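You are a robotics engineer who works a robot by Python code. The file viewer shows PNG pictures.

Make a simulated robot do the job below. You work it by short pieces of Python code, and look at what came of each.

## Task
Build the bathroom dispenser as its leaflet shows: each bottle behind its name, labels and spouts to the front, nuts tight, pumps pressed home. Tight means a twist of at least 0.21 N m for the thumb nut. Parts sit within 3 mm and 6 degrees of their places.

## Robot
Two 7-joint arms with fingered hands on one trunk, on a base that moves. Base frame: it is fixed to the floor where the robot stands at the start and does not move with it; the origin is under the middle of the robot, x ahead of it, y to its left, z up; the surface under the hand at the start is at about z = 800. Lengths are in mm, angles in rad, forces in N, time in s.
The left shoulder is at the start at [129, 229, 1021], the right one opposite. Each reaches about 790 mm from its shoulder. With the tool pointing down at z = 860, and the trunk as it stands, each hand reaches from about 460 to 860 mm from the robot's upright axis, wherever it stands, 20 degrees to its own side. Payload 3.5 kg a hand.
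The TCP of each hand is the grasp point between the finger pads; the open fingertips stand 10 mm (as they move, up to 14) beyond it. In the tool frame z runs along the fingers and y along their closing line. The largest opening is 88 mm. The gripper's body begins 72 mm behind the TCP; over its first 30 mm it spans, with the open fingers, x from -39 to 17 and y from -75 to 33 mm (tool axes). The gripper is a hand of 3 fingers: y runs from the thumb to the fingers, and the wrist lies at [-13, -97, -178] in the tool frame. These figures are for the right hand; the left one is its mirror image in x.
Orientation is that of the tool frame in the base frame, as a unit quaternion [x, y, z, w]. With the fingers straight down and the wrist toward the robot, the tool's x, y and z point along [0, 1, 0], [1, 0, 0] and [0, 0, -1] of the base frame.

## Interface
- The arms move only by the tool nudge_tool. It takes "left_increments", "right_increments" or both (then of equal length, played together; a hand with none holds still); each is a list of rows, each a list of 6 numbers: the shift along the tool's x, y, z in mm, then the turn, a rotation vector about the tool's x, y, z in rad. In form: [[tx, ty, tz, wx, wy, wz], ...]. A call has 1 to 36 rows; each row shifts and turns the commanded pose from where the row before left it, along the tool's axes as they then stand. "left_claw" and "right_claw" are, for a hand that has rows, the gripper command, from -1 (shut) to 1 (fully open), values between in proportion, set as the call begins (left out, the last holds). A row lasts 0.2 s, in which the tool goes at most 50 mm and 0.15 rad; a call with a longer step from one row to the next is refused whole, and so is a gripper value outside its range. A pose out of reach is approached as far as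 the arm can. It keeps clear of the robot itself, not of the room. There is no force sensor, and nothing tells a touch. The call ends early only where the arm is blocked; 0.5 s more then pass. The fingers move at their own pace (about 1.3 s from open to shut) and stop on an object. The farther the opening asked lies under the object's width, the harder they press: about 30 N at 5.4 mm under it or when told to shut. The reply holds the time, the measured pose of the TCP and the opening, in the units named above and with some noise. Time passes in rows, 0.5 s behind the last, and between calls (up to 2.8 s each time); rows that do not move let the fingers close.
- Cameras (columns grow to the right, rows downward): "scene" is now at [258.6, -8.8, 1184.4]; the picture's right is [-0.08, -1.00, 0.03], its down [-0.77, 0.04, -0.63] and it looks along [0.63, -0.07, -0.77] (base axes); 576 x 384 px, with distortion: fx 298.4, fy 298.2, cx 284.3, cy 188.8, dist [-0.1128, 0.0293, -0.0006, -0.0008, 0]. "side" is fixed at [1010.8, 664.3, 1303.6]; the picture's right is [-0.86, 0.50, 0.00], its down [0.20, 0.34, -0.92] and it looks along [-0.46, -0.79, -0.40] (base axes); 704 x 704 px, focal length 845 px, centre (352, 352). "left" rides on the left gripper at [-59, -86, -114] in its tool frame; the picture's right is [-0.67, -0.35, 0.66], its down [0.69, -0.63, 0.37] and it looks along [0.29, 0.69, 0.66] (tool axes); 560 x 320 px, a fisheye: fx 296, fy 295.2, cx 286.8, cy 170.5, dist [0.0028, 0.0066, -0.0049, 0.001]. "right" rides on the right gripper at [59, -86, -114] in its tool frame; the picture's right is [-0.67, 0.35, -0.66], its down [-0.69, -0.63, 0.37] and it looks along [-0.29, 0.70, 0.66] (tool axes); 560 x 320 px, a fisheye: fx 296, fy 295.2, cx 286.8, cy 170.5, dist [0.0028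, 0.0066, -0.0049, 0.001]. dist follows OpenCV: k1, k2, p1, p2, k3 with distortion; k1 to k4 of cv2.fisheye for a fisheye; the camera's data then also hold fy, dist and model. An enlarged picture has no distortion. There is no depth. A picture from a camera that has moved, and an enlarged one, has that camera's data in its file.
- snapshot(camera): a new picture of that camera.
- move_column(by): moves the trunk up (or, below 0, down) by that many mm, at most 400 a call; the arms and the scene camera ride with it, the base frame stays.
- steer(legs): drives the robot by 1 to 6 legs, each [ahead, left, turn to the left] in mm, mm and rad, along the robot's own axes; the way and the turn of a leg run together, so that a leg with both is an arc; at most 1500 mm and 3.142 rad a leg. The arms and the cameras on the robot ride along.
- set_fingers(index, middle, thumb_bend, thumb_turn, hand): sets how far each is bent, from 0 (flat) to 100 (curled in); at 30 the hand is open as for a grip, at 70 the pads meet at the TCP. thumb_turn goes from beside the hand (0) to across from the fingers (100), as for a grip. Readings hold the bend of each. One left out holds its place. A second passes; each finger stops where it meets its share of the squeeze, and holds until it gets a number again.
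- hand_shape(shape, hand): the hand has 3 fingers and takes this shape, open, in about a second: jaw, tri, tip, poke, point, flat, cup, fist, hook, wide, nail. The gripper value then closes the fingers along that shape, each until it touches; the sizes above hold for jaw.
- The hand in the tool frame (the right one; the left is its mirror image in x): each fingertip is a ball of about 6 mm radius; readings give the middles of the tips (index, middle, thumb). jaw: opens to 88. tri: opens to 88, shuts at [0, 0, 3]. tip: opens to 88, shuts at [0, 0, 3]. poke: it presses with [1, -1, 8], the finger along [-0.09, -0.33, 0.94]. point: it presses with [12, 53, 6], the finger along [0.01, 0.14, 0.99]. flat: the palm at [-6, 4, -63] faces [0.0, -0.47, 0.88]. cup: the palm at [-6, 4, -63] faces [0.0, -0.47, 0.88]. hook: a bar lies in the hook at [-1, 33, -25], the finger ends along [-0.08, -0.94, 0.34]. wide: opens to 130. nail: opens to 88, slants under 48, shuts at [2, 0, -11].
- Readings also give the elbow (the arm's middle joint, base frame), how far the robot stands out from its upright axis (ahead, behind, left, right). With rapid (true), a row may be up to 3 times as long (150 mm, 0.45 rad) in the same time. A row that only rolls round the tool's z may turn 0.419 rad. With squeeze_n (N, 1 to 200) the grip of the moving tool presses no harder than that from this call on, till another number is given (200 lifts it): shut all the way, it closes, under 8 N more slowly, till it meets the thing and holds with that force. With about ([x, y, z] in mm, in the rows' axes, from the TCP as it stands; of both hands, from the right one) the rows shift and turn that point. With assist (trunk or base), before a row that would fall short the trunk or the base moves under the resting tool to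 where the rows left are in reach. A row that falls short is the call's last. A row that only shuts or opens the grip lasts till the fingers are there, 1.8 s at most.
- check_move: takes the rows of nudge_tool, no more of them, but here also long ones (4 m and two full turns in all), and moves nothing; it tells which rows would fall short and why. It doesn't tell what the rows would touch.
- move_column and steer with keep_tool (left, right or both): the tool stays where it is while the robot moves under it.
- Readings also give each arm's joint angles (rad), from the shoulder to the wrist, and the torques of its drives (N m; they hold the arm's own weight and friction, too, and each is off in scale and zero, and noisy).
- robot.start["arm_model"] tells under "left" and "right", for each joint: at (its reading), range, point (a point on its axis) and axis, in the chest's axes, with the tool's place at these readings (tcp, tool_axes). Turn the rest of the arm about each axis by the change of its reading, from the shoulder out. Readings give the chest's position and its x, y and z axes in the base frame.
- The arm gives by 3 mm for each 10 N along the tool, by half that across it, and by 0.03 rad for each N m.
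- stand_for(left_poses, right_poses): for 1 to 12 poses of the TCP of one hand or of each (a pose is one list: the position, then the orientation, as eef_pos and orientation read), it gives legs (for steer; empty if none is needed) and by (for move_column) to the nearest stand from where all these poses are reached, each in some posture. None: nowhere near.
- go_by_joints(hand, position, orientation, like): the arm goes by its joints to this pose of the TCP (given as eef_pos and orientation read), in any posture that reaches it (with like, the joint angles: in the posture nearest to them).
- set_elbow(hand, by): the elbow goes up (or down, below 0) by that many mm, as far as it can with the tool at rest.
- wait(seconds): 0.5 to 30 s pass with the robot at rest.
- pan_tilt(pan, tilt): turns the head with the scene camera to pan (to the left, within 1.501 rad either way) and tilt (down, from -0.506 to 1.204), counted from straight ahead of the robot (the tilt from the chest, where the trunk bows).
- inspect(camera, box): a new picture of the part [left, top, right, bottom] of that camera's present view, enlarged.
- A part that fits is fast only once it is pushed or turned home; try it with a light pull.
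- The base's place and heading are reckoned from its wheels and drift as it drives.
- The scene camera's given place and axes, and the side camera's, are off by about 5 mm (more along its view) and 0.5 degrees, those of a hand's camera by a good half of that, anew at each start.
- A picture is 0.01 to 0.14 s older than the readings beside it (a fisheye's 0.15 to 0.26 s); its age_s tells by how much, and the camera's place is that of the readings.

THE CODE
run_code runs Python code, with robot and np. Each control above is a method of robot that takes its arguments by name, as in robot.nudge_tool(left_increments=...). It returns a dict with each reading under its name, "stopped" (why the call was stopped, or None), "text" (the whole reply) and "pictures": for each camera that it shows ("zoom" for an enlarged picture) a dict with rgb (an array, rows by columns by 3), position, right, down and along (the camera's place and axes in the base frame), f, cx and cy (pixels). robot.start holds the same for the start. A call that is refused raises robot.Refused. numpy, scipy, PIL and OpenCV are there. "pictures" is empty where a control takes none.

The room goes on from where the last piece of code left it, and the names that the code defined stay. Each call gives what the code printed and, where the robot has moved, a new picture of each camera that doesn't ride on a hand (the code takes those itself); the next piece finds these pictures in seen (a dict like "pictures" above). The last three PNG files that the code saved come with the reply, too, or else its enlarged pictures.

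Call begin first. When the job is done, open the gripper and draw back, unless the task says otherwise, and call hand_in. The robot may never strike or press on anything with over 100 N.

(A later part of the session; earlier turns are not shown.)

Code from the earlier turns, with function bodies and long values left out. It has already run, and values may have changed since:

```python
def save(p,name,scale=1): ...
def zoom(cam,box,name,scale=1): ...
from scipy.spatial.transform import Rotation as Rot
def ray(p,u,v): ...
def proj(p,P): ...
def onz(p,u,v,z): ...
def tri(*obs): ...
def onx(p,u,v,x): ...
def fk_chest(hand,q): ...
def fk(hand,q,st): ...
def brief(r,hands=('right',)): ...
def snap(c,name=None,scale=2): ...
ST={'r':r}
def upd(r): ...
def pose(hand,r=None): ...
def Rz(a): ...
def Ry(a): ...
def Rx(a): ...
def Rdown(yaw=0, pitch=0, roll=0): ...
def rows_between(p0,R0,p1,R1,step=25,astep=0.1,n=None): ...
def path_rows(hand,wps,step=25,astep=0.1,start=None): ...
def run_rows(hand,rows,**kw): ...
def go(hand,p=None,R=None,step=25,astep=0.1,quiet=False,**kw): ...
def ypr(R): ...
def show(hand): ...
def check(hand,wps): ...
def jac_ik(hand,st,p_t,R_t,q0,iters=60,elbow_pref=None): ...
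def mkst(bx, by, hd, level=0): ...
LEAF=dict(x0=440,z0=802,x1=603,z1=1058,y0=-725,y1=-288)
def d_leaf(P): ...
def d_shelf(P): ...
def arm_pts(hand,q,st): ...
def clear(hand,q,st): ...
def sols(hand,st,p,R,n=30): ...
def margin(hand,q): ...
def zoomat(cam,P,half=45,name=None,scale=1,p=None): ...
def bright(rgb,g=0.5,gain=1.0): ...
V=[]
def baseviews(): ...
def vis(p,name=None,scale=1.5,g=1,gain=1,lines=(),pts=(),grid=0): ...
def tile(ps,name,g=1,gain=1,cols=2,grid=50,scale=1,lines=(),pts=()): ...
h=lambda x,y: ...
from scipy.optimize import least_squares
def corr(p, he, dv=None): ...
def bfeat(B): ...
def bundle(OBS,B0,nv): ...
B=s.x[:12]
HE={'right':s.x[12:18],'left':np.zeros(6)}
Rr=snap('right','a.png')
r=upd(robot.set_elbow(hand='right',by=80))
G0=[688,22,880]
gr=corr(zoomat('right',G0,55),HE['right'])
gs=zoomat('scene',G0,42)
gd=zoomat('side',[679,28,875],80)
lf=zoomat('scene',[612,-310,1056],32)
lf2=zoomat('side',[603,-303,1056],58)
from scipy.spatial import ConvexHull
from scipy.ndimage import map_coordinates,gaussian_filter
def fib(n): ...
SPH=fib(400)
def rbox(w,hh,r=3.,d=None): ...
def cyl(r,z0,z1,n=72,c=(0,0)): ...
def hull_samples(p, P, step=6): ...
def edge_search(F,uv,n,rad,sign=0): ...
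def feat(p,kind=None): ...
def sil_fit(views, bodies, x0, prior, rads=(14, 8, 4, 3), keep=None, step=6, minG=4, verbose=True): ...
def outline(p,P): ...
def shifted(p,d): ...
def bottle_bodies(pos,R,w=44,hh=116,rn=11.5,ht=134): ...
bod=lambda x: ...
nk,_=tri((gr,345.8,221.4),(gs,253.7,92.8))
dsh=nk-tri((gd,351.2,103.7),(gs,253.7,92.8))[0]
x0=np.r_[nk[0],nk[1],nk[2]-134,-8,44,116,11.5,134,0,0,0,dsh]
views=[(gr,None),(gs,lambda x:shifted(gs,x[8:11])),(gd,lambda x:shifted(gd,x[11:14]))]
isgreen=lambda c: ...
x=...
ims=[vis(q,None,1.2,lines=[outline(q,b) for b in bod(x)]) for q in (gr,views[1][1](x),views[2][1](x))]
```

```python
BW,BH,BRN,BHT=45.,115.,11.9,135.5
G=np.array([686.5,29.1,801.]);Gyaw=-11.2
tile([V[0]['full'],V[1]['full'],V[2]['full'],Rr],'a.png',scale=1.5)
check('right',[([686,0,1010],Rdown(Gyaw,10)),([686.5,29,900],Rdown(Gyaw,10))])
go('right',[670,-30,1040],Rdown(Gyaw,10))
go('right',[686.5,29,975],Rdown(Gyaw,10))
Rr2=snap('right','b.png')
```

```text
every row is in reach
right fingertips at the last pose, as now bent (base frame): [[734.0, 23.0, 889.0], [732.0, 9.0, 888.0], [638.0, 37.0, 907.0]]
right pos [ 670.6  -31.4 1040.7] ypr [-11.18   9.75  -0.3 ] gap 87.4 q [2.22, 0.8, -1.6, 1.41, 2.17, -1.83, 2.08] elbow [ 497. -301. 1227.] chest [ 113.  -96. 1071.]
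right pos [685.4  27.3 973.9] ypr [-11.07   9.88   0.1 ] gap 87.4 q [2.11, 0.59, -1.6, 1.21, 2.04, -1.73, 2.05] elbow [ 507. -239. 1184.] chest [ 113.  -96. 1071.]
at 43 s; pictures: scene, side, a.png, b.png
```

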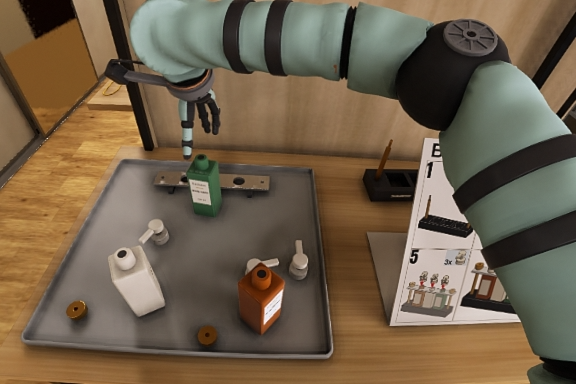

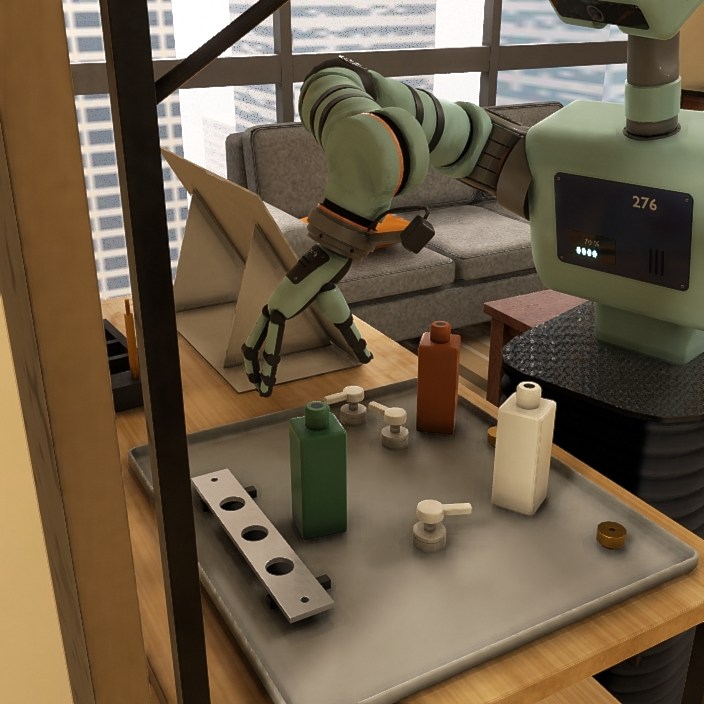

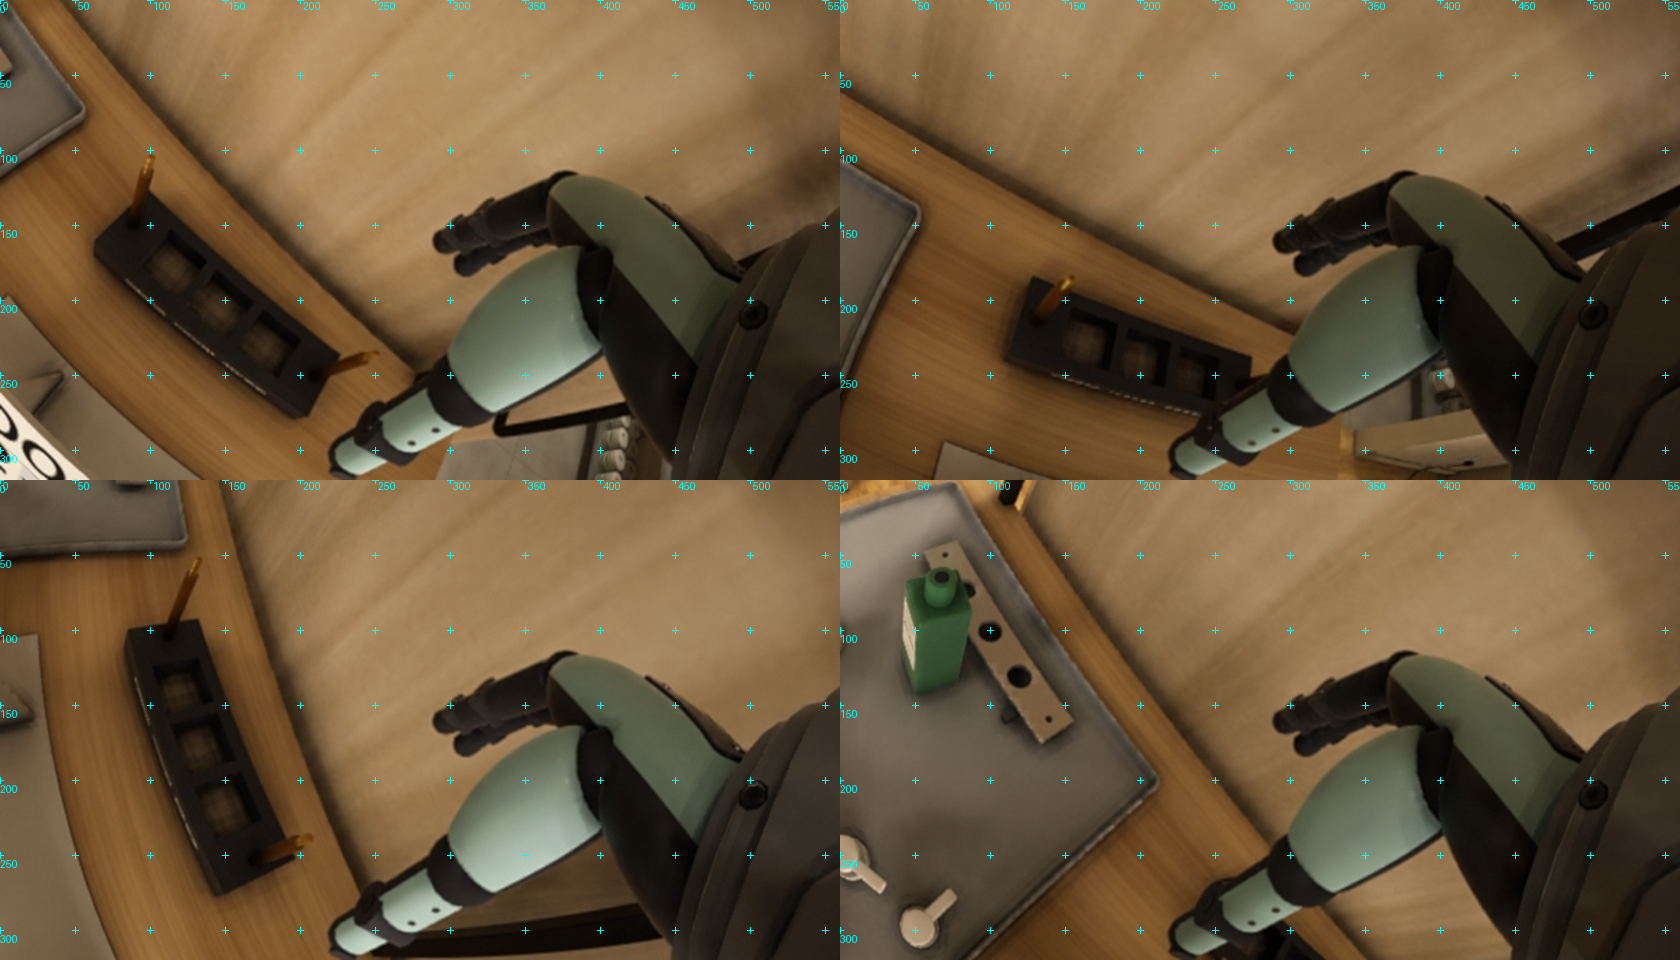

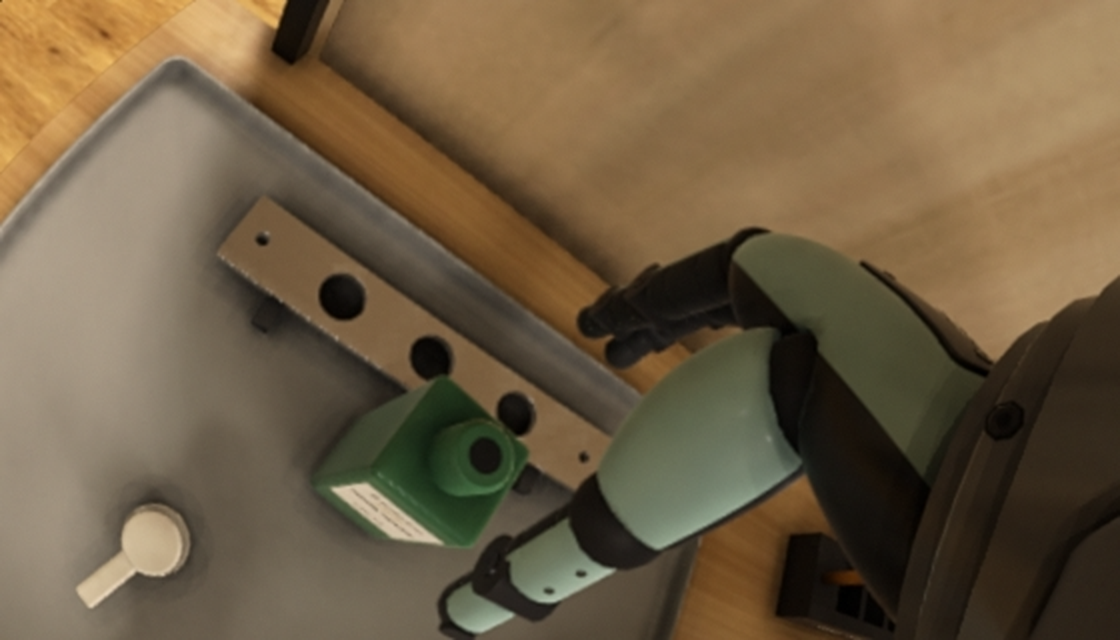

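```python
print('leaf edge',[ (z,onz(corr(V[0]['full'],HE['right']),2,263,z),onz(corr(V[0]['full'],HE['right']),58,318,z)) for z in (1050,1060)])
P=[];Q=[]
for i in range(6):
    r=upd(robot.wait(seconds=0.5)); p,R=pose('right'); P.append(p);Q.append(ypr(R)); c=snap('right'); print(p,ypr(R),c['position'],c['along']*1000)
gr2=corr(zoomat('right',[686,29,880],65),HE['right'])
bod=lambda x:bottle_bodies(x[:3],Rz(x[3]),BW,BH,BRN,BHT)
kg=lambda vi,bi,uv,ci,co,P:isgreen(ci) and not isgreen(co)
x,M=sil_fit([(gr2,None)],bod,np.r_[G,Gyaw],[5,5,5,10],rads=(25,14,8,4,3),keep=kg)
x2,M=sil_fit([(gr2,None),(gr,None)],bod,x,[5,5,5,10],rads=(8,4,3),keep=kg)
vis(gr2,'a.png',1.5,lines=[outline(gr2,b) for b in bod(x)])
```

```text
leaf edge [(1050, array([ 593.11, -406.78, 1050.  ]), array([ 592.37, -445.47, 1050.  ])), (1060, array([ 593.84, -408.97, 1060.  ]), array([ 593.14, -445.31, 1060.  ]))]
[685.5  27.6 973.8] [-11.07   9.96   0.18] [ 633.8   97.3 1101.1] [ 505.5 -388.1 -770.6]
[685.9  28.2 974.9] [-11.07   9.96   0.18] [ 634.7   96.8 1101.4] [ 503.3 -388.1 -772. ]
[685.9  28.1 974.9] [-11.07   9.96   0.18] [ 634.7   96.7 1101.4] [ 503.3 -388.  -772. ]
[685.9  28.1 974.9] [-11.07   9.96   0.18] [ 634.7   96.7 1101.4] [ 503.3 -388.  -772. ]
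[685.9  28.1 974.9] [-11.07   9.96   0.18] [ 634.7   96.7 1101.4] [ 503.3 -388.  -772. ]
[685.9  28.1 974.9] [-11.07   9.96   0.18] [ 634.7   96.7 1101.4] [ 503.4 -388.  -772. ]
fit [687.43  29.45 801.   -10.48] sd [0.05 0.1  0.19 0.15] n 97 inl 90 med 0.18
fit [687.45  29.2  800.59 -10.7 ] sd [0.04 0.05 0.1  0.15] n 185 inl 132 med 0.67
at 46 s; pictures: scene, side, a.png
```

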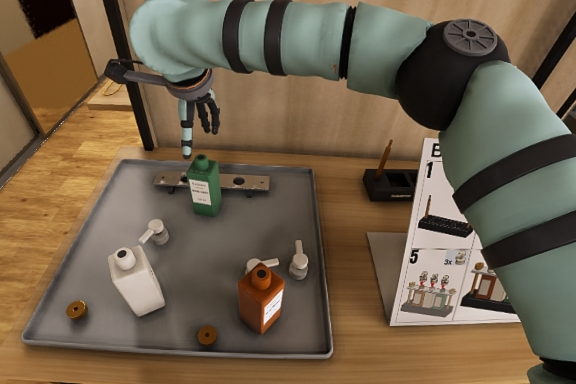

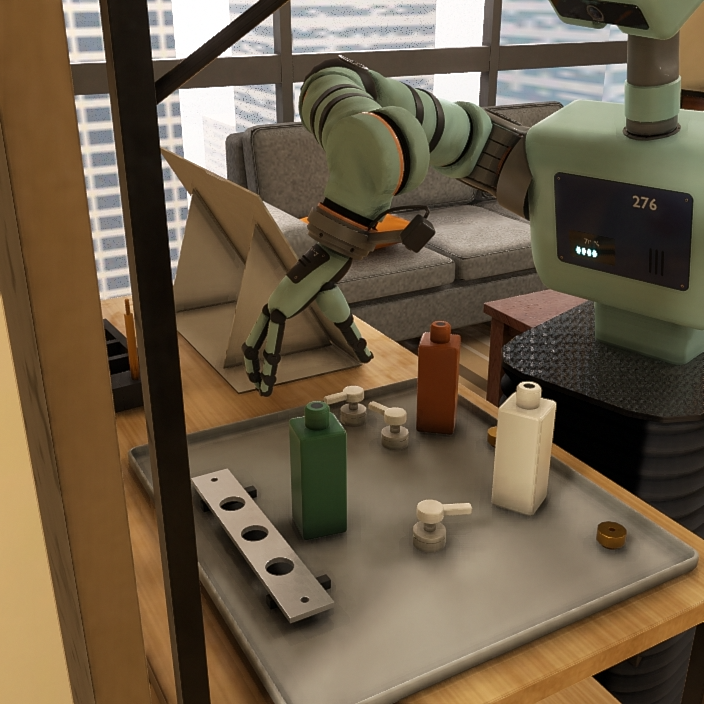

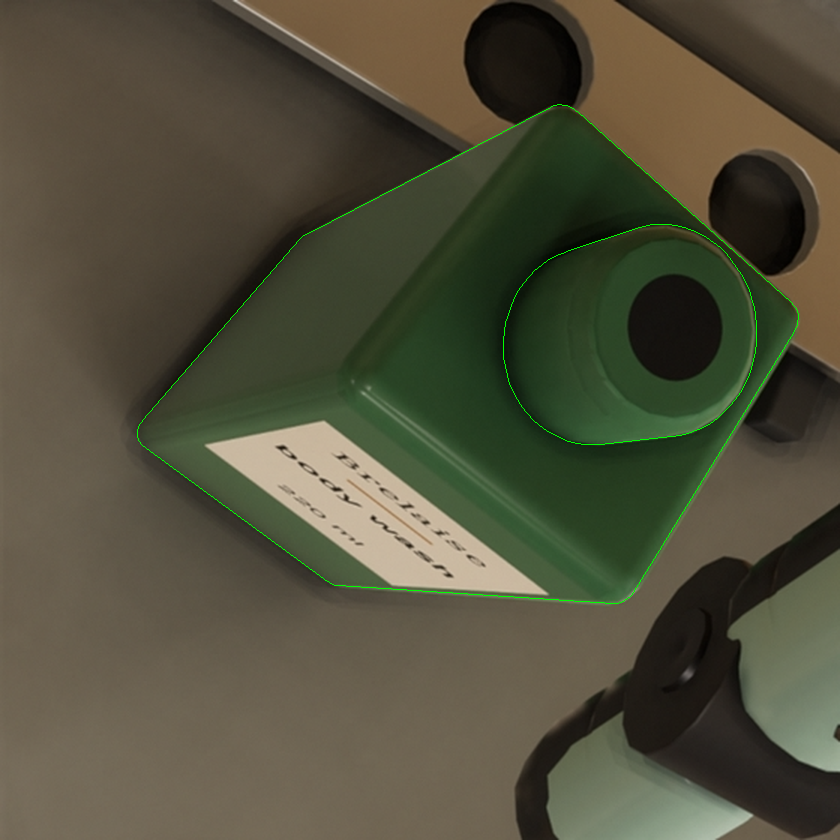

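```python
LEAF['x1']=598; LEAF['x0']=440
def settle(t=1.0):
    return upd(robot.wait(seconds=t))
def goto(hand,p=None,R=None,step=25,astep=0.1,tol=0.4,tries=2,**kw):
    p0,R0=pose(hand); p=p0 if p is None else np.array(p,float); R=R0 if R is None else R
    for i in range(tries):
        r=go(hand,p,R,step,astep,quiet=True,**kw)
        if r['stopped']: break
        settle(); p1,R1=pose(hand)
        if np.linalg.norm(p1-p)<tol and np.linalg.norm(Rot.from_matrix(R1.T@R).as_rotvec())<0.005: break
        if np.linalg.norm(p1-p)>5: print('far off',p1-p); break
    show(hand); print('   clear(leaf arm, leaf cam, shelf)',clear(hand,ST['r'][hand+'_joint angles'],ST['r']))
    return r
Z6=[0.,0,0,0,0,0]
def claw(hand,v,n=1,**kw):
    r=upd(robot.nudge_tool(**{hand+'_increments':[Z6]*n,hand+'_claw':v},**kw))
    print(hand,'gap',r[hand+'_finger_gap'],'tips',r[hand+'_fingertips'],'bend',r[hand+'_bend'],r['stopped']); return r
G=np.array([687.4,29.4,801.]);Gyaw=-10.6
claw('right',0.6)
goto('right',[G[0]+0.5,G[1],900],Rdown(Gyaw,10),step=15)
a=snap('right','a.png')
zoomat('side',[679,28,900],80,'b.png')
```

```text
right gap 70.0 tips [[5.3, 40.2, 3.3], [-8.7, 42.2, 3.0], [-0.1, -41.5, 3.7]] bend [39.0, 38.0, 38.0, 98.0] None
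right pos [689.1  29.6 901.9] ypr [-10.75   9.95   0.04] gap 70.5 q [1.99, 0.55, -1.63, 1.23, 1.89, -1.61, 2.07] elbow [ 518. -241. 1144.] chest [ 111.  -96. 1072.]
   clear(leaf arm, leaf cam, shelf) (130, 389, 235)
at 51 s; pictures: scene, side, a.png, b.png
```

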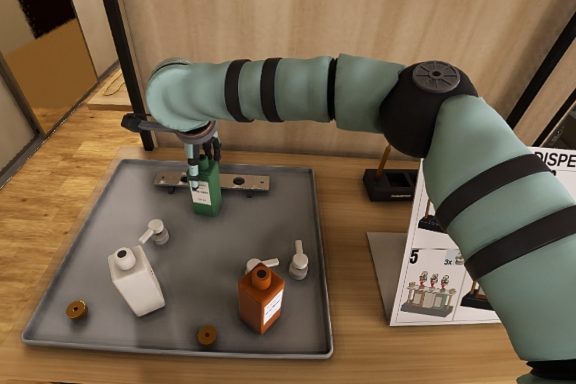

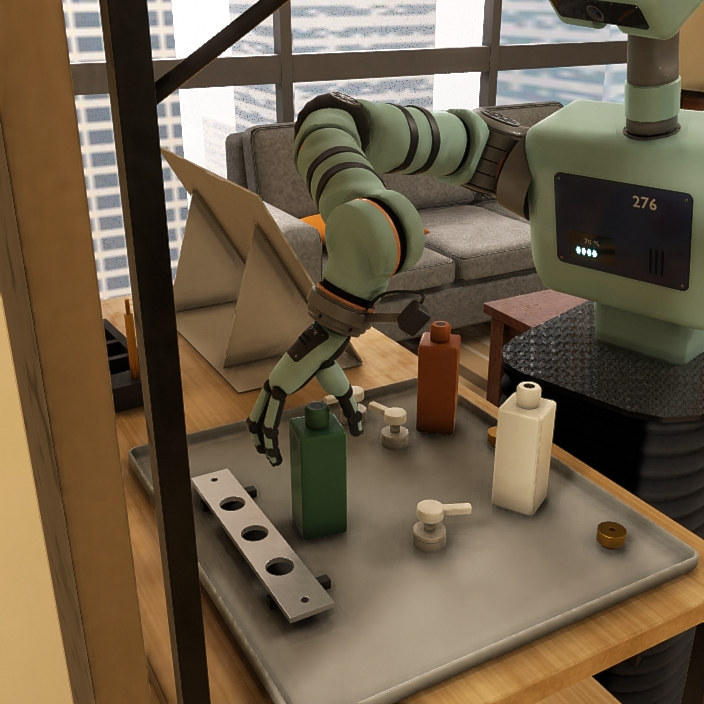

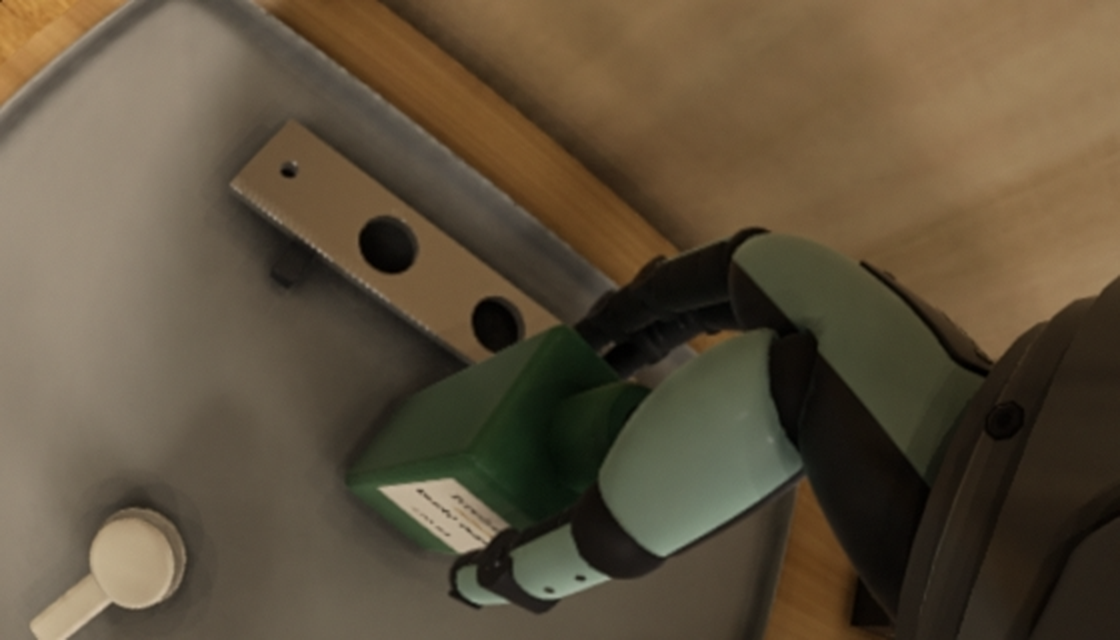

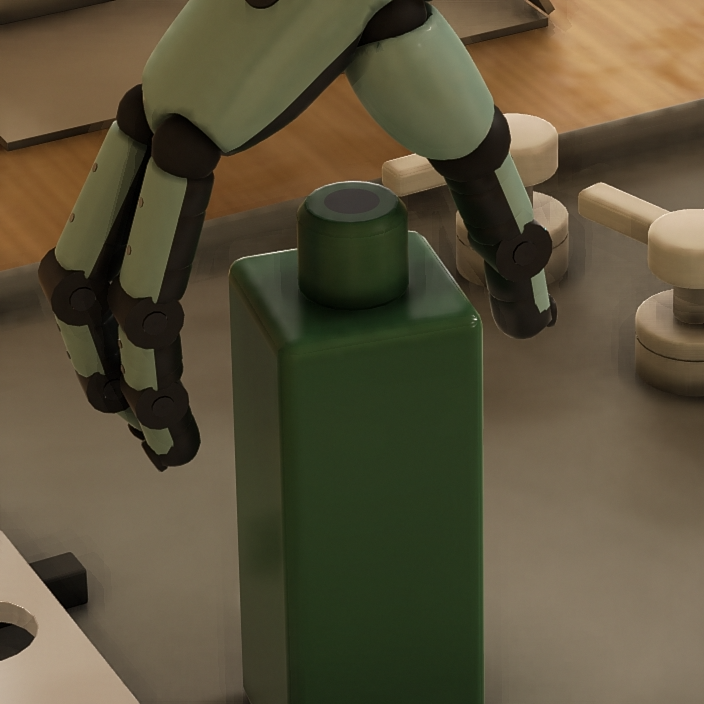

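```python
def rel(hand,d=(0,0,0),w=(0,0,0),n=1,wait=1.0,quiet=False,**kw):
    # shift d (mm) and turn w (deg, rotation vector), both in base axes, added to the commanded pose
    p0,R0=pose(hand)
    R1=Rot.from_rotvec(np.radians(w)).as_matrix()@R0
    rows=rows_between(p0,R0,p0+np.array(d,float),R1,n=n)
    r=run_rows(hand,rows,**kw)
    p1,_=pose(hand)
    if wait: settle(wait)
    p2,R2=pose(hand)
    if not quiet: print('asked',np.array(d,float),'got',p1-p0,'then',p2-p0,'pos',p2,'ypr',ypr(R2),'gap',ST['r'][hand+'_finger_gap'],'chest',ST['r']['chest position'])
    return r
rel('right',(0,0,0))
rel('right',(0,0,0))
rel('right',(-1,0,0))
rel('right',(0,0,-1))
rel('right',(0,0,-1))
rel('right',(0,1,0))
rel('right',(0,-1,0))
rel('right',(0,0,0))
```

```text
asked [0. 0. 0.] got [ 0.  -0.1  0. ] then [ 0.  -0.1  0. ] pos [689.1  29.5 901.9] ypr [-10.75   9.95   0.04] gap 70.5 chest [111.4, -96.1, 1071.7]
asked [0. 0. 0.] got [0. 0. 0.] then [0. 0. 0.] pos [689.1  29.5 901.9] ypr [-10.75   9.95   0.04] gap 70.5 chest [111.4, -96.1, 1071.7]
asked [-1.  0.  0.] got [-1.6 -0.3 -0.7] then [-1.1 -0.6 -1. ] pos [688.   28.9 900.9] ypr [-10.75   9.95   0.04] gap 70.5 chest [111.4, -96.1, 1071.7]
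asked [ 0.  0. -1.] got [0.  0.1 0. ] then [ 0.   0.3 -0.4] pos [688.   29.2 900.5] ypr [-10.75   9.95   0.04] gap 70.5 chest [111.4, -96.1, 1071.7]
asked [ 0.  0. -1.] got [-1.5  0.2 -0.9] then [-1.5  0.1 -0.9] pos [686.5  29.3 899.6] ypr [-10.75   9.95   0.04] gap 70.5 chest [111.4, -96.1, 1071.7]
asked [0. 1. 0.] got [0.5 0.7 0.4] then [0.4 0.7 0.5] pos [686.9  30.  900.1] ypr [-10.75   9.95   0.04] gap 70.5 chest [111.4, -96.1, 1071.7]
asked [ 0. -1.  0.] got [ 1.5 -0.8 -0.6] then [ 1.5 -0.8 -0.7] pos [688.4  29.2 899.4] ypr [-10.75   9.95   0.04] gap 70.5 chest [111.4, -96.1, 1071.7]
asked [0. 0. 0.] got [0. 0. 0.] then [0. 0. 0.] pos [688.4  29.2 899.4] ypr [-10.75   9.95   0.04] gap 70.5 chest [111.4, -96.1, 1071.7]
at 62 s; pictures: scene, side
```

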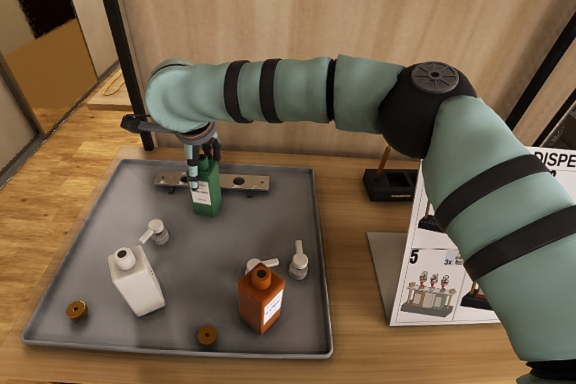

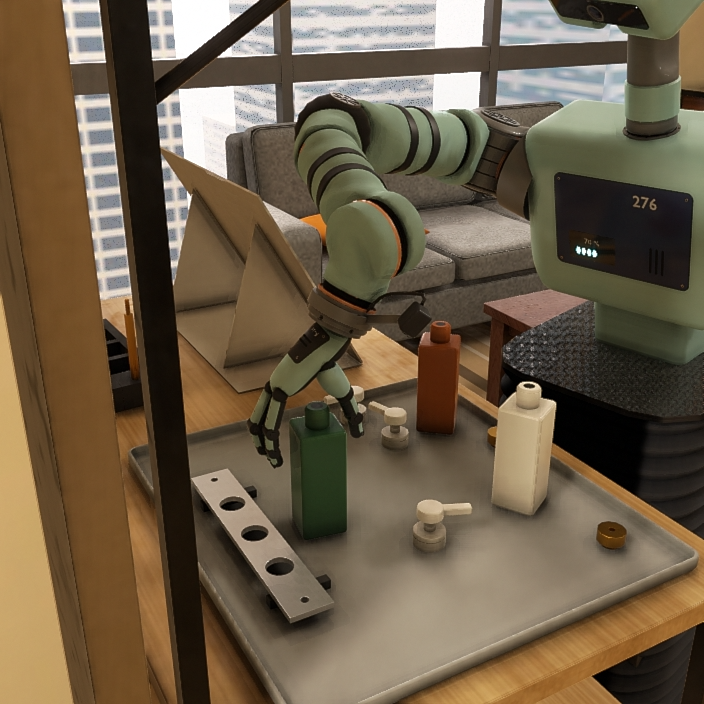

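```python
for d in [(0,0,0),(0.05,0,0),(-0.05,0,0),(0,0,0.3),(0,0,-0.3),(0,0.3,0),(0,-0.3,0)]:
    rel('right',d,quiet=True)
    g=corr(zoomat('right',[686,29,880],70),HE['right'])
    x,M=sil_fit([(g,None)],lambda x:bod(x)[:1],np.r_[G,Gyaw],[5,5,0.3,10],rads=(14,6,3),keep=kg,verbose=False)
    p,R=pose('right')
    print(d,'tcp',p,'cam',g['position'],g['along']*1000,'bottle',x,'rel',x[:3]-p)
vis(g,'a.png',1.5,lines=[outline(g,b) for b in bod(x)])
```

```text
(0, 0, 0) tcp [688.4  29.2 899.4] cam [ 632.87   99.11 1026.96] [ 509.57 -380.92 -771.52] bottle [685.78  28.93 801.43 -10.43] rel [ -2.62  -0.27 -97.97]
(0.05, 0, 0) tcp [688.4  29.2 899.4] cam [ 632.87   99.11 1026.96] [ 509.5  -380.91 -771.57] bottle [685.77  29.1  801.47 -10.41] rel [ -2.63  -0.1  -97.93]
(-0.05, 0, 0) tcp [688.4  29.2 899.4] cam [ 632.87   99.11 1026.96] [ 509.51 -380.9  -771.57] bottle [685.8   29.24 801.46 -10.4 ] rel [ -2.6    0.04 -97.94]
(0, 0, 0.3) tcp [688.4  29.2 900.8] cam [ 634.26   99.31 1028.56] [ 510.87 -380.8  -770.71] bottle [687.7   29.47 802.37 -10.49] rel [ -0.7    0.27 -98.43]
(0, 0, -0.3) tcp [688.1  28.  900.2] cam [ 634.07   98.11 1027.26] [ 509.24 -380.11 -772.13] bottle [687.1   29.35 801.86 -10.42] rel [ -1.     1.35 -98.34]
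(0, 0.3, 0) tcp [688.1  28.  900.2] cam [ 634.07   98.11 1027.26] [ 509.24 -380.1  -772.14] bottle [687.07  29.24 801.88 -10.41] rel [ -1.03   1.24 -98.32]
(0, -0.3, 0) tcp [687.3  28.5 900.3] cam [ 633.47   97.81 1027.86] [ 508.68 -381.13 -772.  ] bottle [687.52  29.43 802.07 -10.51] rel [  0.22   0.93 -98.23]
at 72 s; pictures: scene, side, a.png
```

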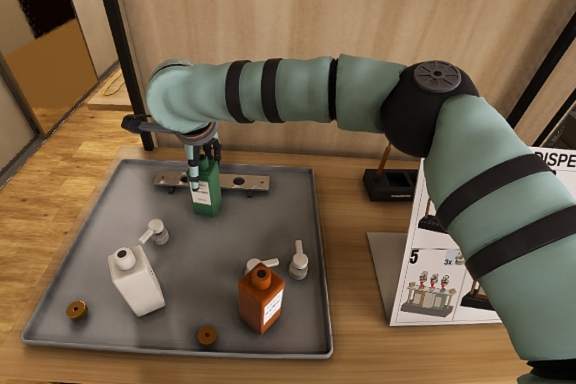

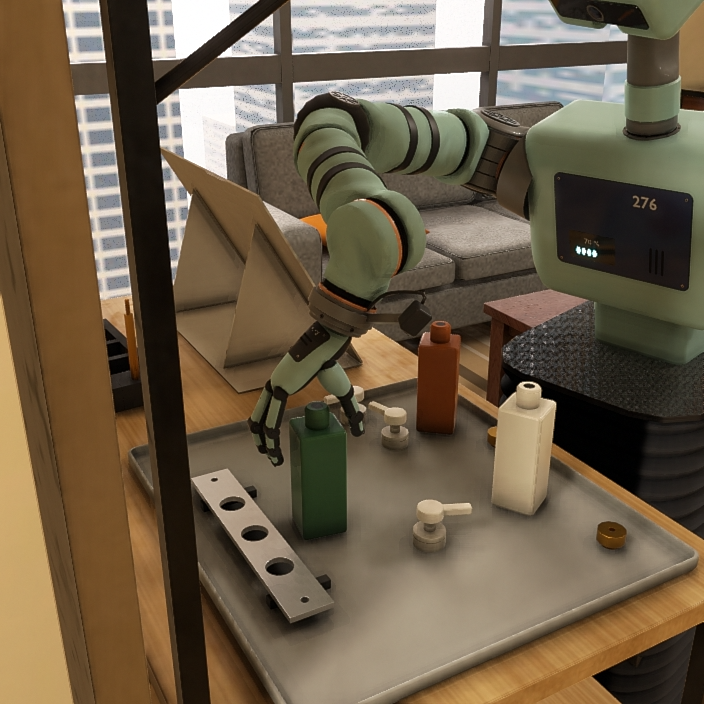

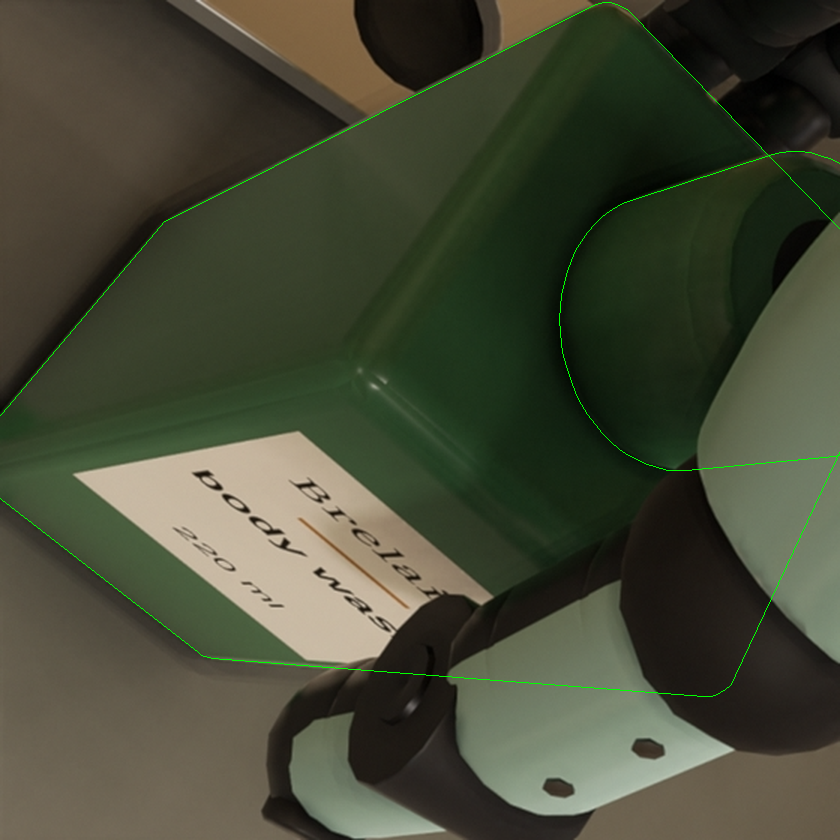

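```python
CMD={h:pose(h) for h in('left','right')}
CMD['right']=(np.array([688.,28.9,900.2]),Rdown(-10.7,10))
def mv(hand,p=None,R=None,step=25,astep=0.1,wait=0.5,quiet=False,via=(),n=None,**kw):
    p0,R0=CMD[hand]; p=p0 if p is None else np.array(p,float); R=R0 if R is None else R
    rows=rows_between(p0,R0,p,R,n=n) if n else path_rows(hand,list(via)+[(p,R)],step,astep,start=(p0,R0))
    r=run_rows(hand,rows,**kw); stop=r['stopped']
    if wait: settle(wait)
    p1,R1=pose(hand); e=p1-p; ea=np.degrees(Rot.from_matrix(R1@R.T).as_rotvec())
    CMD[hand]=(p,R)
    if stop: print(r['text'][:400]); CMD[hand]=(p1,R1)
    if not quiet or stop or np.linalg.norm(e)>3:
        rr=ST['r']; print(hand,'cmd',p,ypr(R),'err',e,ea,'gap',rr[hand+'_finger_gap'],'q',np.array(rr[hand+'_joint angles']),'elb',np.array(rr[hand+'_elbow']).round(),'clr',clear(hand,rr[hand+'_joint angles'],rr))
    return not stop
def dmv(hand,d=(0,0,0),w=(0,0,0),about=None,**kw):
    p0,R0=CMD[hand]; dR=Rot.from_rotvec(np.radians(w)).as_matrix()
    p=p0+np.array(d,float) if about is None else about+dR@(p0-about)+np.array(d,float)
    return mv(hand,p,dR@R0,**kw)
def check(hand,wps):
    t=robot.check_move(**{hand+'_increments':path_rows(hand,wps,step=300,astep=0.6,start=CMD[hand])})
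    print(t['text'].split('\n')[0]); return t
dmv('right',(-0.5,0.4,0))
claw('right',-1,squeeze_n=25)
settle()
print(ST['r']['right_finger_gap'],ST['r']['right_fingertips'])
g=corr(zoomat('right',[680,35,860],75),HE['right'])
bod6=lambda x:bottle_bodies(x[:3],Rot.from_euler('ZYX',x[3:6],degrees=True).as_matrix(),BW,BH,BRN,BHT)
x,M=sil_fit([(g,None)],lambda x:bod6(x)[:1],np.r_[G,Gyaw,0,0],[5,5,1,10,3,3],rads=(14,6,3),keep=kg)
vis(g,'a.png',1.5,lines=[outline(g,b) for b in bod6(x)])
zoomat('side',[679,28,880],80,'b.png')
```

```text
right cmd [687.5  29.3 900.2] [-10.7  10.    0. ] err [-0.2 -0.8  0.2] [ 0.03 -0.06 -0.06] gap 70.5 q [ 1.99  0.56 -1.63  1.24  1.89 -1.61  2.08] elb [ 517. -240. 1143.] clr (129, 388, 235)
right gap 36.8 tips [[5.3, 25.2, 2.3], [-9.4, 24.5, 2.9], [0.1, -27.9, 2.9]] bend [53.0, 52.0, 55.0, 100.0] None
35.9 [[5.3, 25.2, 2.3], [-9.4, 24.5, 2.9], [0.1, -27.9, 2.9]]
fit [686.14  29.59 803.38 -11.47   0.26  -0.38] sd [0.05 0.22 0.26 0.2  0.09 0.12] n 56 inl 53 med 0.07
at 76 s; pictures: scene, side, a.png, b.png
```

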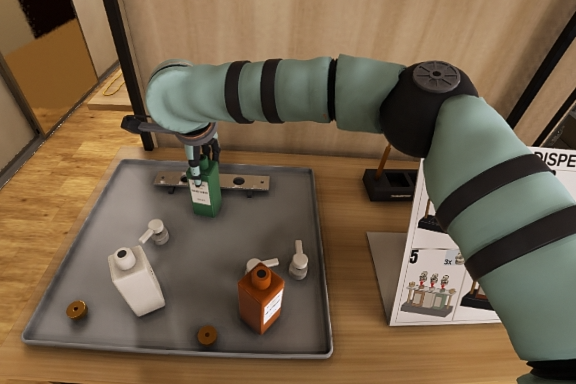

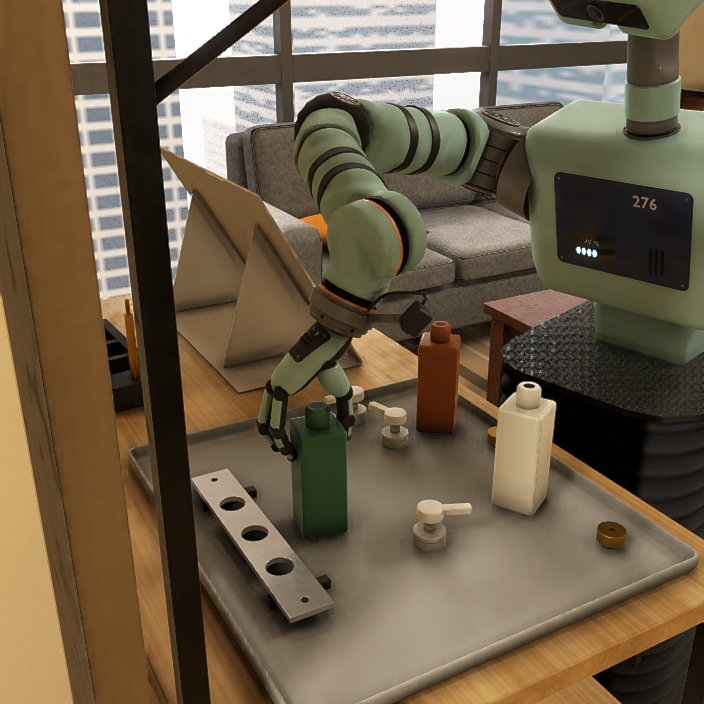

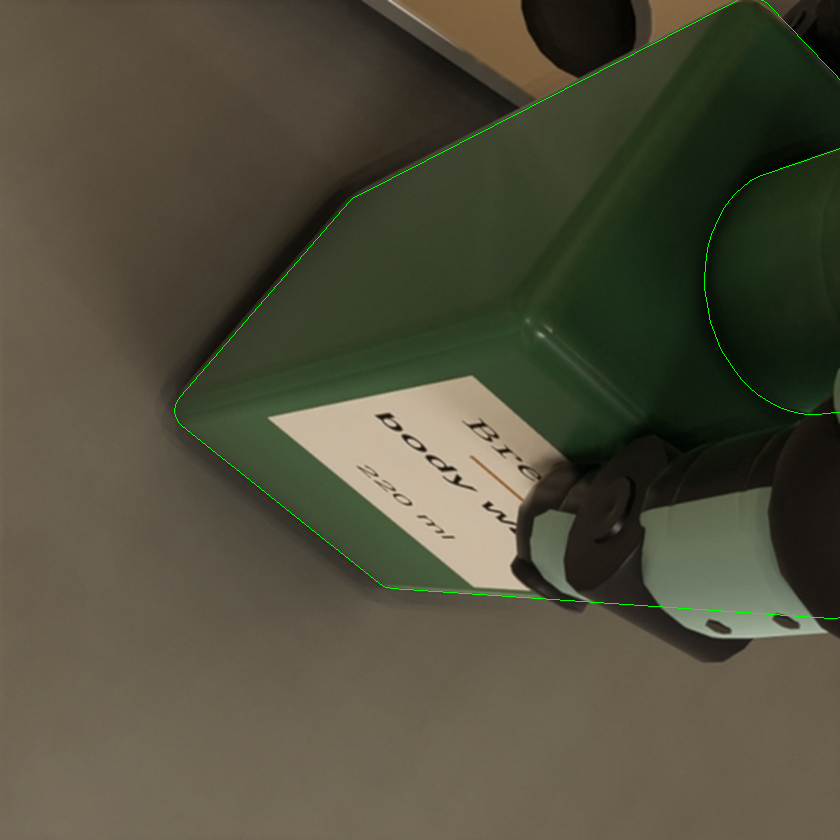

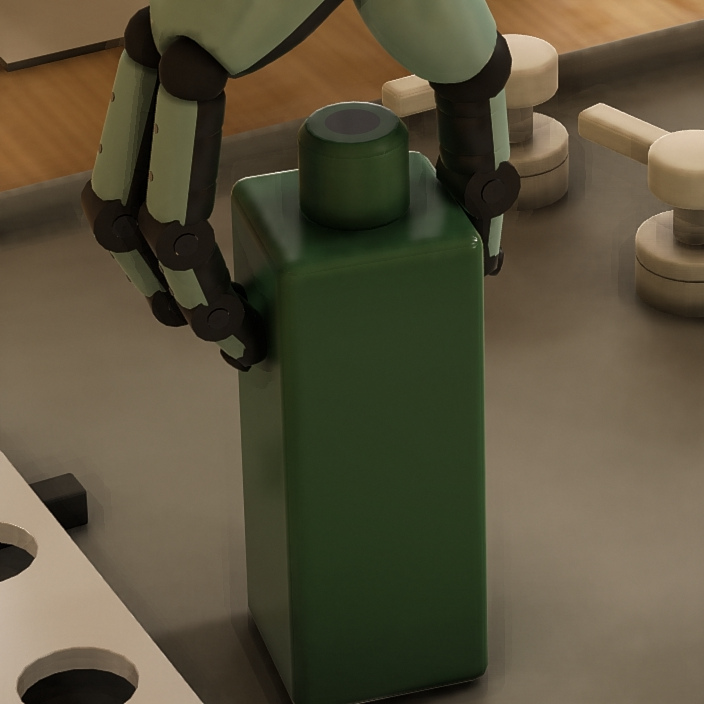

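```python
dmv('right',(0,0,40),step=10)
def camc(hand,p):
    # picture re-posed from the tracked command pose instead of the noisy reading
    pr,Rr_=pose(hand); pc,Rc=CMD[hand]
    MR,Mt=MOUNT[hand]
    q=dict(p); q['position']=pc+Rc@Mt; q['right'],q['down'],q['along']=(Rc@MR).T
    return corr(q,HE[hand])
# nominal mount from many earlier pictures
ms=[]
for v in V:
    pr,Rq=pose('right',v['st']); p=v['full']; ms.append((Rq.T@np.array([p['right'],p['down'],p['along']]).T,Rq.T@(p['position']-pr)))
p=snap('right');pr,Rq=pose('right');ms.append((Rq.T@np.array([p['right'],p['down'],p['along']]).T,Rq.T@(p['position']-pr)))
for m in ms: print(m[1],m[0][:,2]*1000)
```

```text
right cmd [687.5  29.3 940.2] [-10.7  10.    0. ] err [-1.1  1.3  0.1] [-0.13 -0.04 -0.05] gap 35.4 q [ 2.05  0.56 -1.62  1.22  1.97 -1.67  2.06] elb [ 512. -238. 1169.] clr (149, 390, 210)
[  57.03  -84.18 -114.88] [-286.97  694.16  660.18]
[  58.89  -85.51 -113.09] [-288.52  691.06  662.73]
[  57.67  -86.28 -114.34] [-282.9   694.44  661.64]
[  56.99  -85.05 -114.05] [-281.66  693.77  662.83]
at 77 s; pictures: scene, side
```

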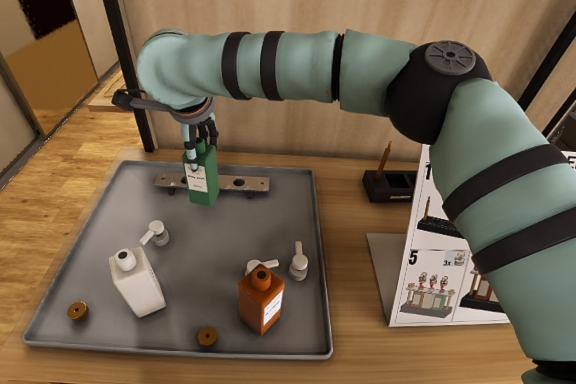

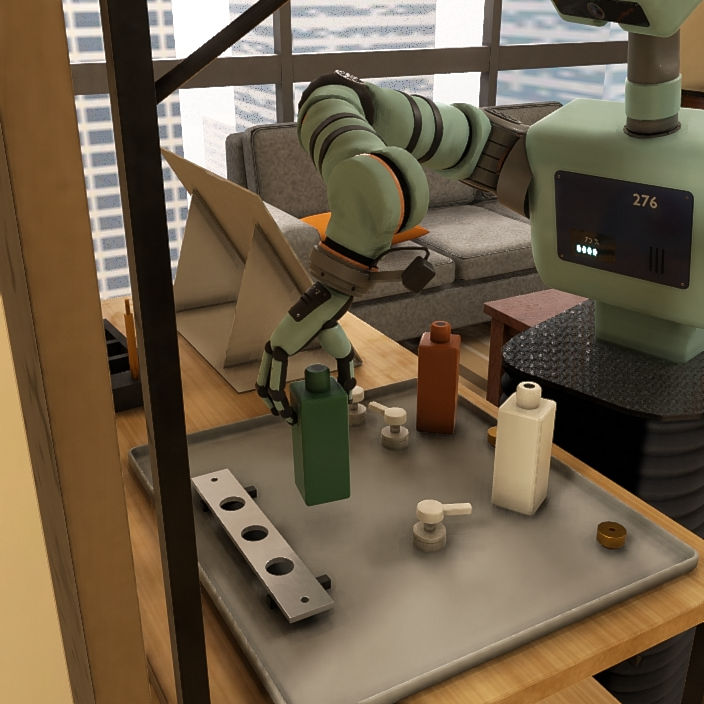

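```python
MS={'right':list(ms),'left':[]};MOUNT={}
def mount_update(hand,p):
    pr,Rq=pose(hand); m=(Rq.T@np.array([p['right'],p['down'],p['along']]).T,Rq.T@(p['position']-pr))
    if not MS[hand] or np.linalg.norm(MS[hand][-1][1]-m[1])>0.15: MS[hand].append(m)
    MOUNT[hand]=(Rot.from_matrix([a for a,b in MS[hand]]).mean().as_matrix(),np.mean([b for a,b in MS[hand]],0))
def hz(hand,P,half=60):
    # enlarged hand camera picture about a point, posed from the tracked command
    p=snap(hand); mount_update(hand,p)
    return camc(hand,zoomat(hand,P,half,p=p))
SIDE_D=np.array([8.,0.6,-1.6])
def sz(P,half=60): return shifted(zoomat('side',np.array(P)-SIDE_D,half),SIDE_D)
eul=lambda a:Rot.from_euler('ZYX',a,degrees=True).as_matrix()
g=hz('right',[680,35,895],75); d=sz([686,29,905],80)
x0=np.r_[G+[0,0,40],Gyaw,0,0]
x,M=sil_fit([(g,None)],lambda x:bod6(x)[:1],x0,[5,5,2,10,5,5],rads=(30,14,6,3),keep=kg)
xs,M=sil_fit([(g,None),(d,lambda x:shifted(d,x[6:9]))],lambda x:bod6(x),np.r_[x,0,0,0],[5,5,2,10,5,5,1,1,1],rads=(20,14,6,3),keep=kg)
vis(g,'a.png',1.5,lines=[outline(g,b) for b in bod6(x)])
d2=shifted(d,xs[6:9]);vis(d2,'b.png',1,lines=[outline(d2,b) for b in bod6(xs)])
```

```text
fit [685.23  30.32 840.26 -11.32   1.98   0.19] sd [0.06 0.35 0.78 0.22 0.31 0.12] n 62 inl 58 med 0.15
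fit [685.21  31.15 841.7  -11.56   1.35   0.32   1.22  -1.33   0.47] sd [0.05 0.21 0.23 0.19 0.06 0.11 0.53 0.97 0.77] n 188 inl 171 med 0.24
at 77 s; pictures: a.png, b.png
```

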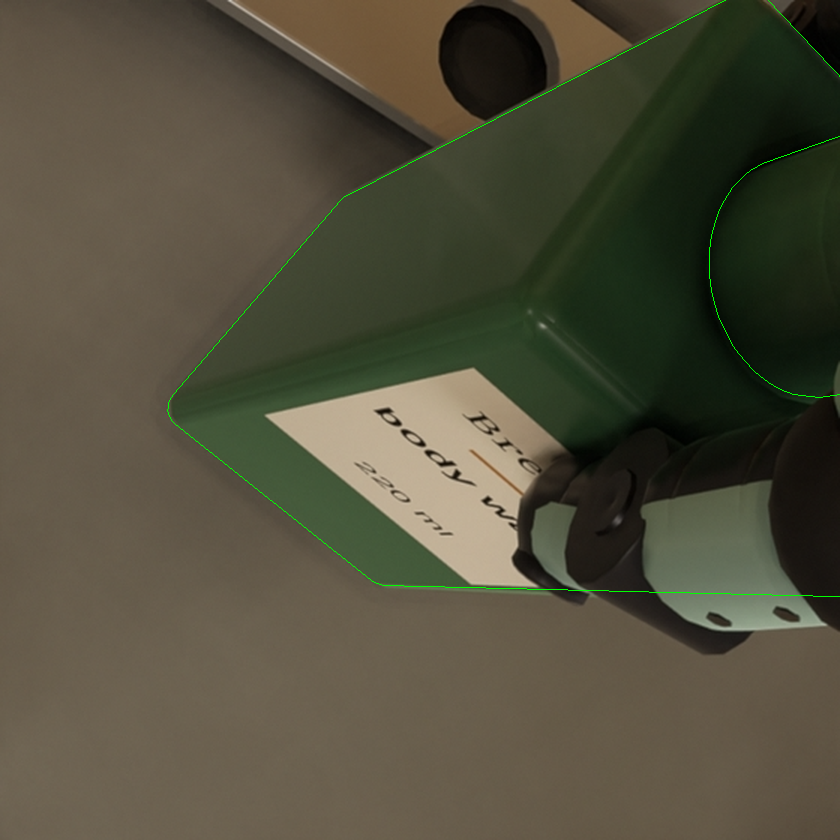

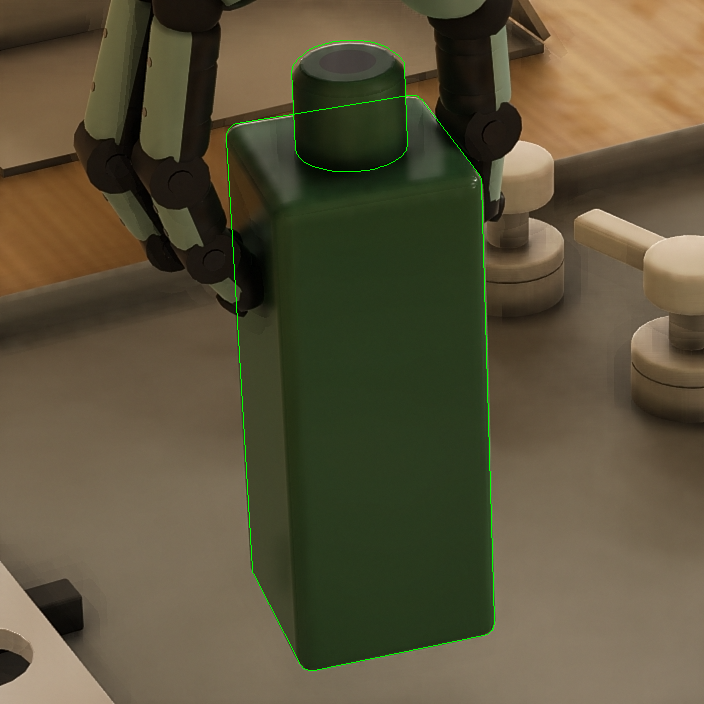

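```python
def inhand(hand,pos,R):
    pc,Rc=CMD[hand]; return Rc.T@(pos-pc),Rc.T@R
def tool_for(IH,pos,R):
    Rt=R@IH[1].T; return np.array(pos,float)-Rt@IH[0],Rt
def held(hand,IH):
    pc,Rc=CMD[hand]; return pc+Rc@IH[0],Rc@IH[1]
IH=inhand('right',xs[:3],eul(xs[3:6]))
F=bfeat(B); print(F['p3'])
pt,Rt=tool_for(IH,np.r_[F['p3'][:2],965],Rz(B[3])); print(pt,ypr(Rt))
check('right',[([690,20,1065],None),([730,-200,1065],Rt),(pt,Rt),(pt-[0,0,165],Rt)])
mv('right',[690,20,1065],step=20)
mv('right',[730,-200,1065],Rt,step=20)
mv('right',[750,-380,1065],Rt,step=20)
mv('right',pt,Rt,step=20)
a=snap('right','a.png')
```

```text
[ 770.39 -505.35  834.91]
[ 770.74 -506.13 1063.54] [ 4.13  8.66 -0.35]
every row is in reach
right cmd [ 690.   20. 1065.] [-10.7  10.    0. ] err [1.3 2.2 0.1] [-0.11  0.11  0.04] gap 35.6 q [ 2.22  0.58 -1.55  1.04  2.2  -1.9   1.96] elb [ 494. -236. 1221.] clr (203, 406, 101)
right cmd [ 730. -200. 1065.] [ 4.13  8.66 -0.35] err [-1.  -2.3 -0.6] [-0.1   0.52 -0.17] gap 35.2 q [ 2.01  1.24 -1.38  1.49  2.07 -1.75  1.43] elb [ 474. -437. 1200.] clr (171, 202, 101)
right cmd [ 750. -380. 1065.] [ 4.13  8.66 -0.35] err [ 1.2  0.5 -0.3] [-0.1   0.53 -0.08] gap 34.9 q [ 1.88  1.54 -1.33  1.36  2.11 -1.67  0.95] elb [ 430. -512. 1177.] clr (167, 156, 102)
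right cmd [ 770.74 -506.13 1063.54] [ 4.13  8.66 -0.35] err [ 2.86 -1.77 -3.14] [-0.1   0.53 -0.08] gap 34.9 q [ 1.78  1.55 -1.25  0.95  2.17 -1.66  0.51] elb [ 428. -517. 1161.] clr (156, 165, 106)
at 90 s; pictures: scene, side, a.png
```

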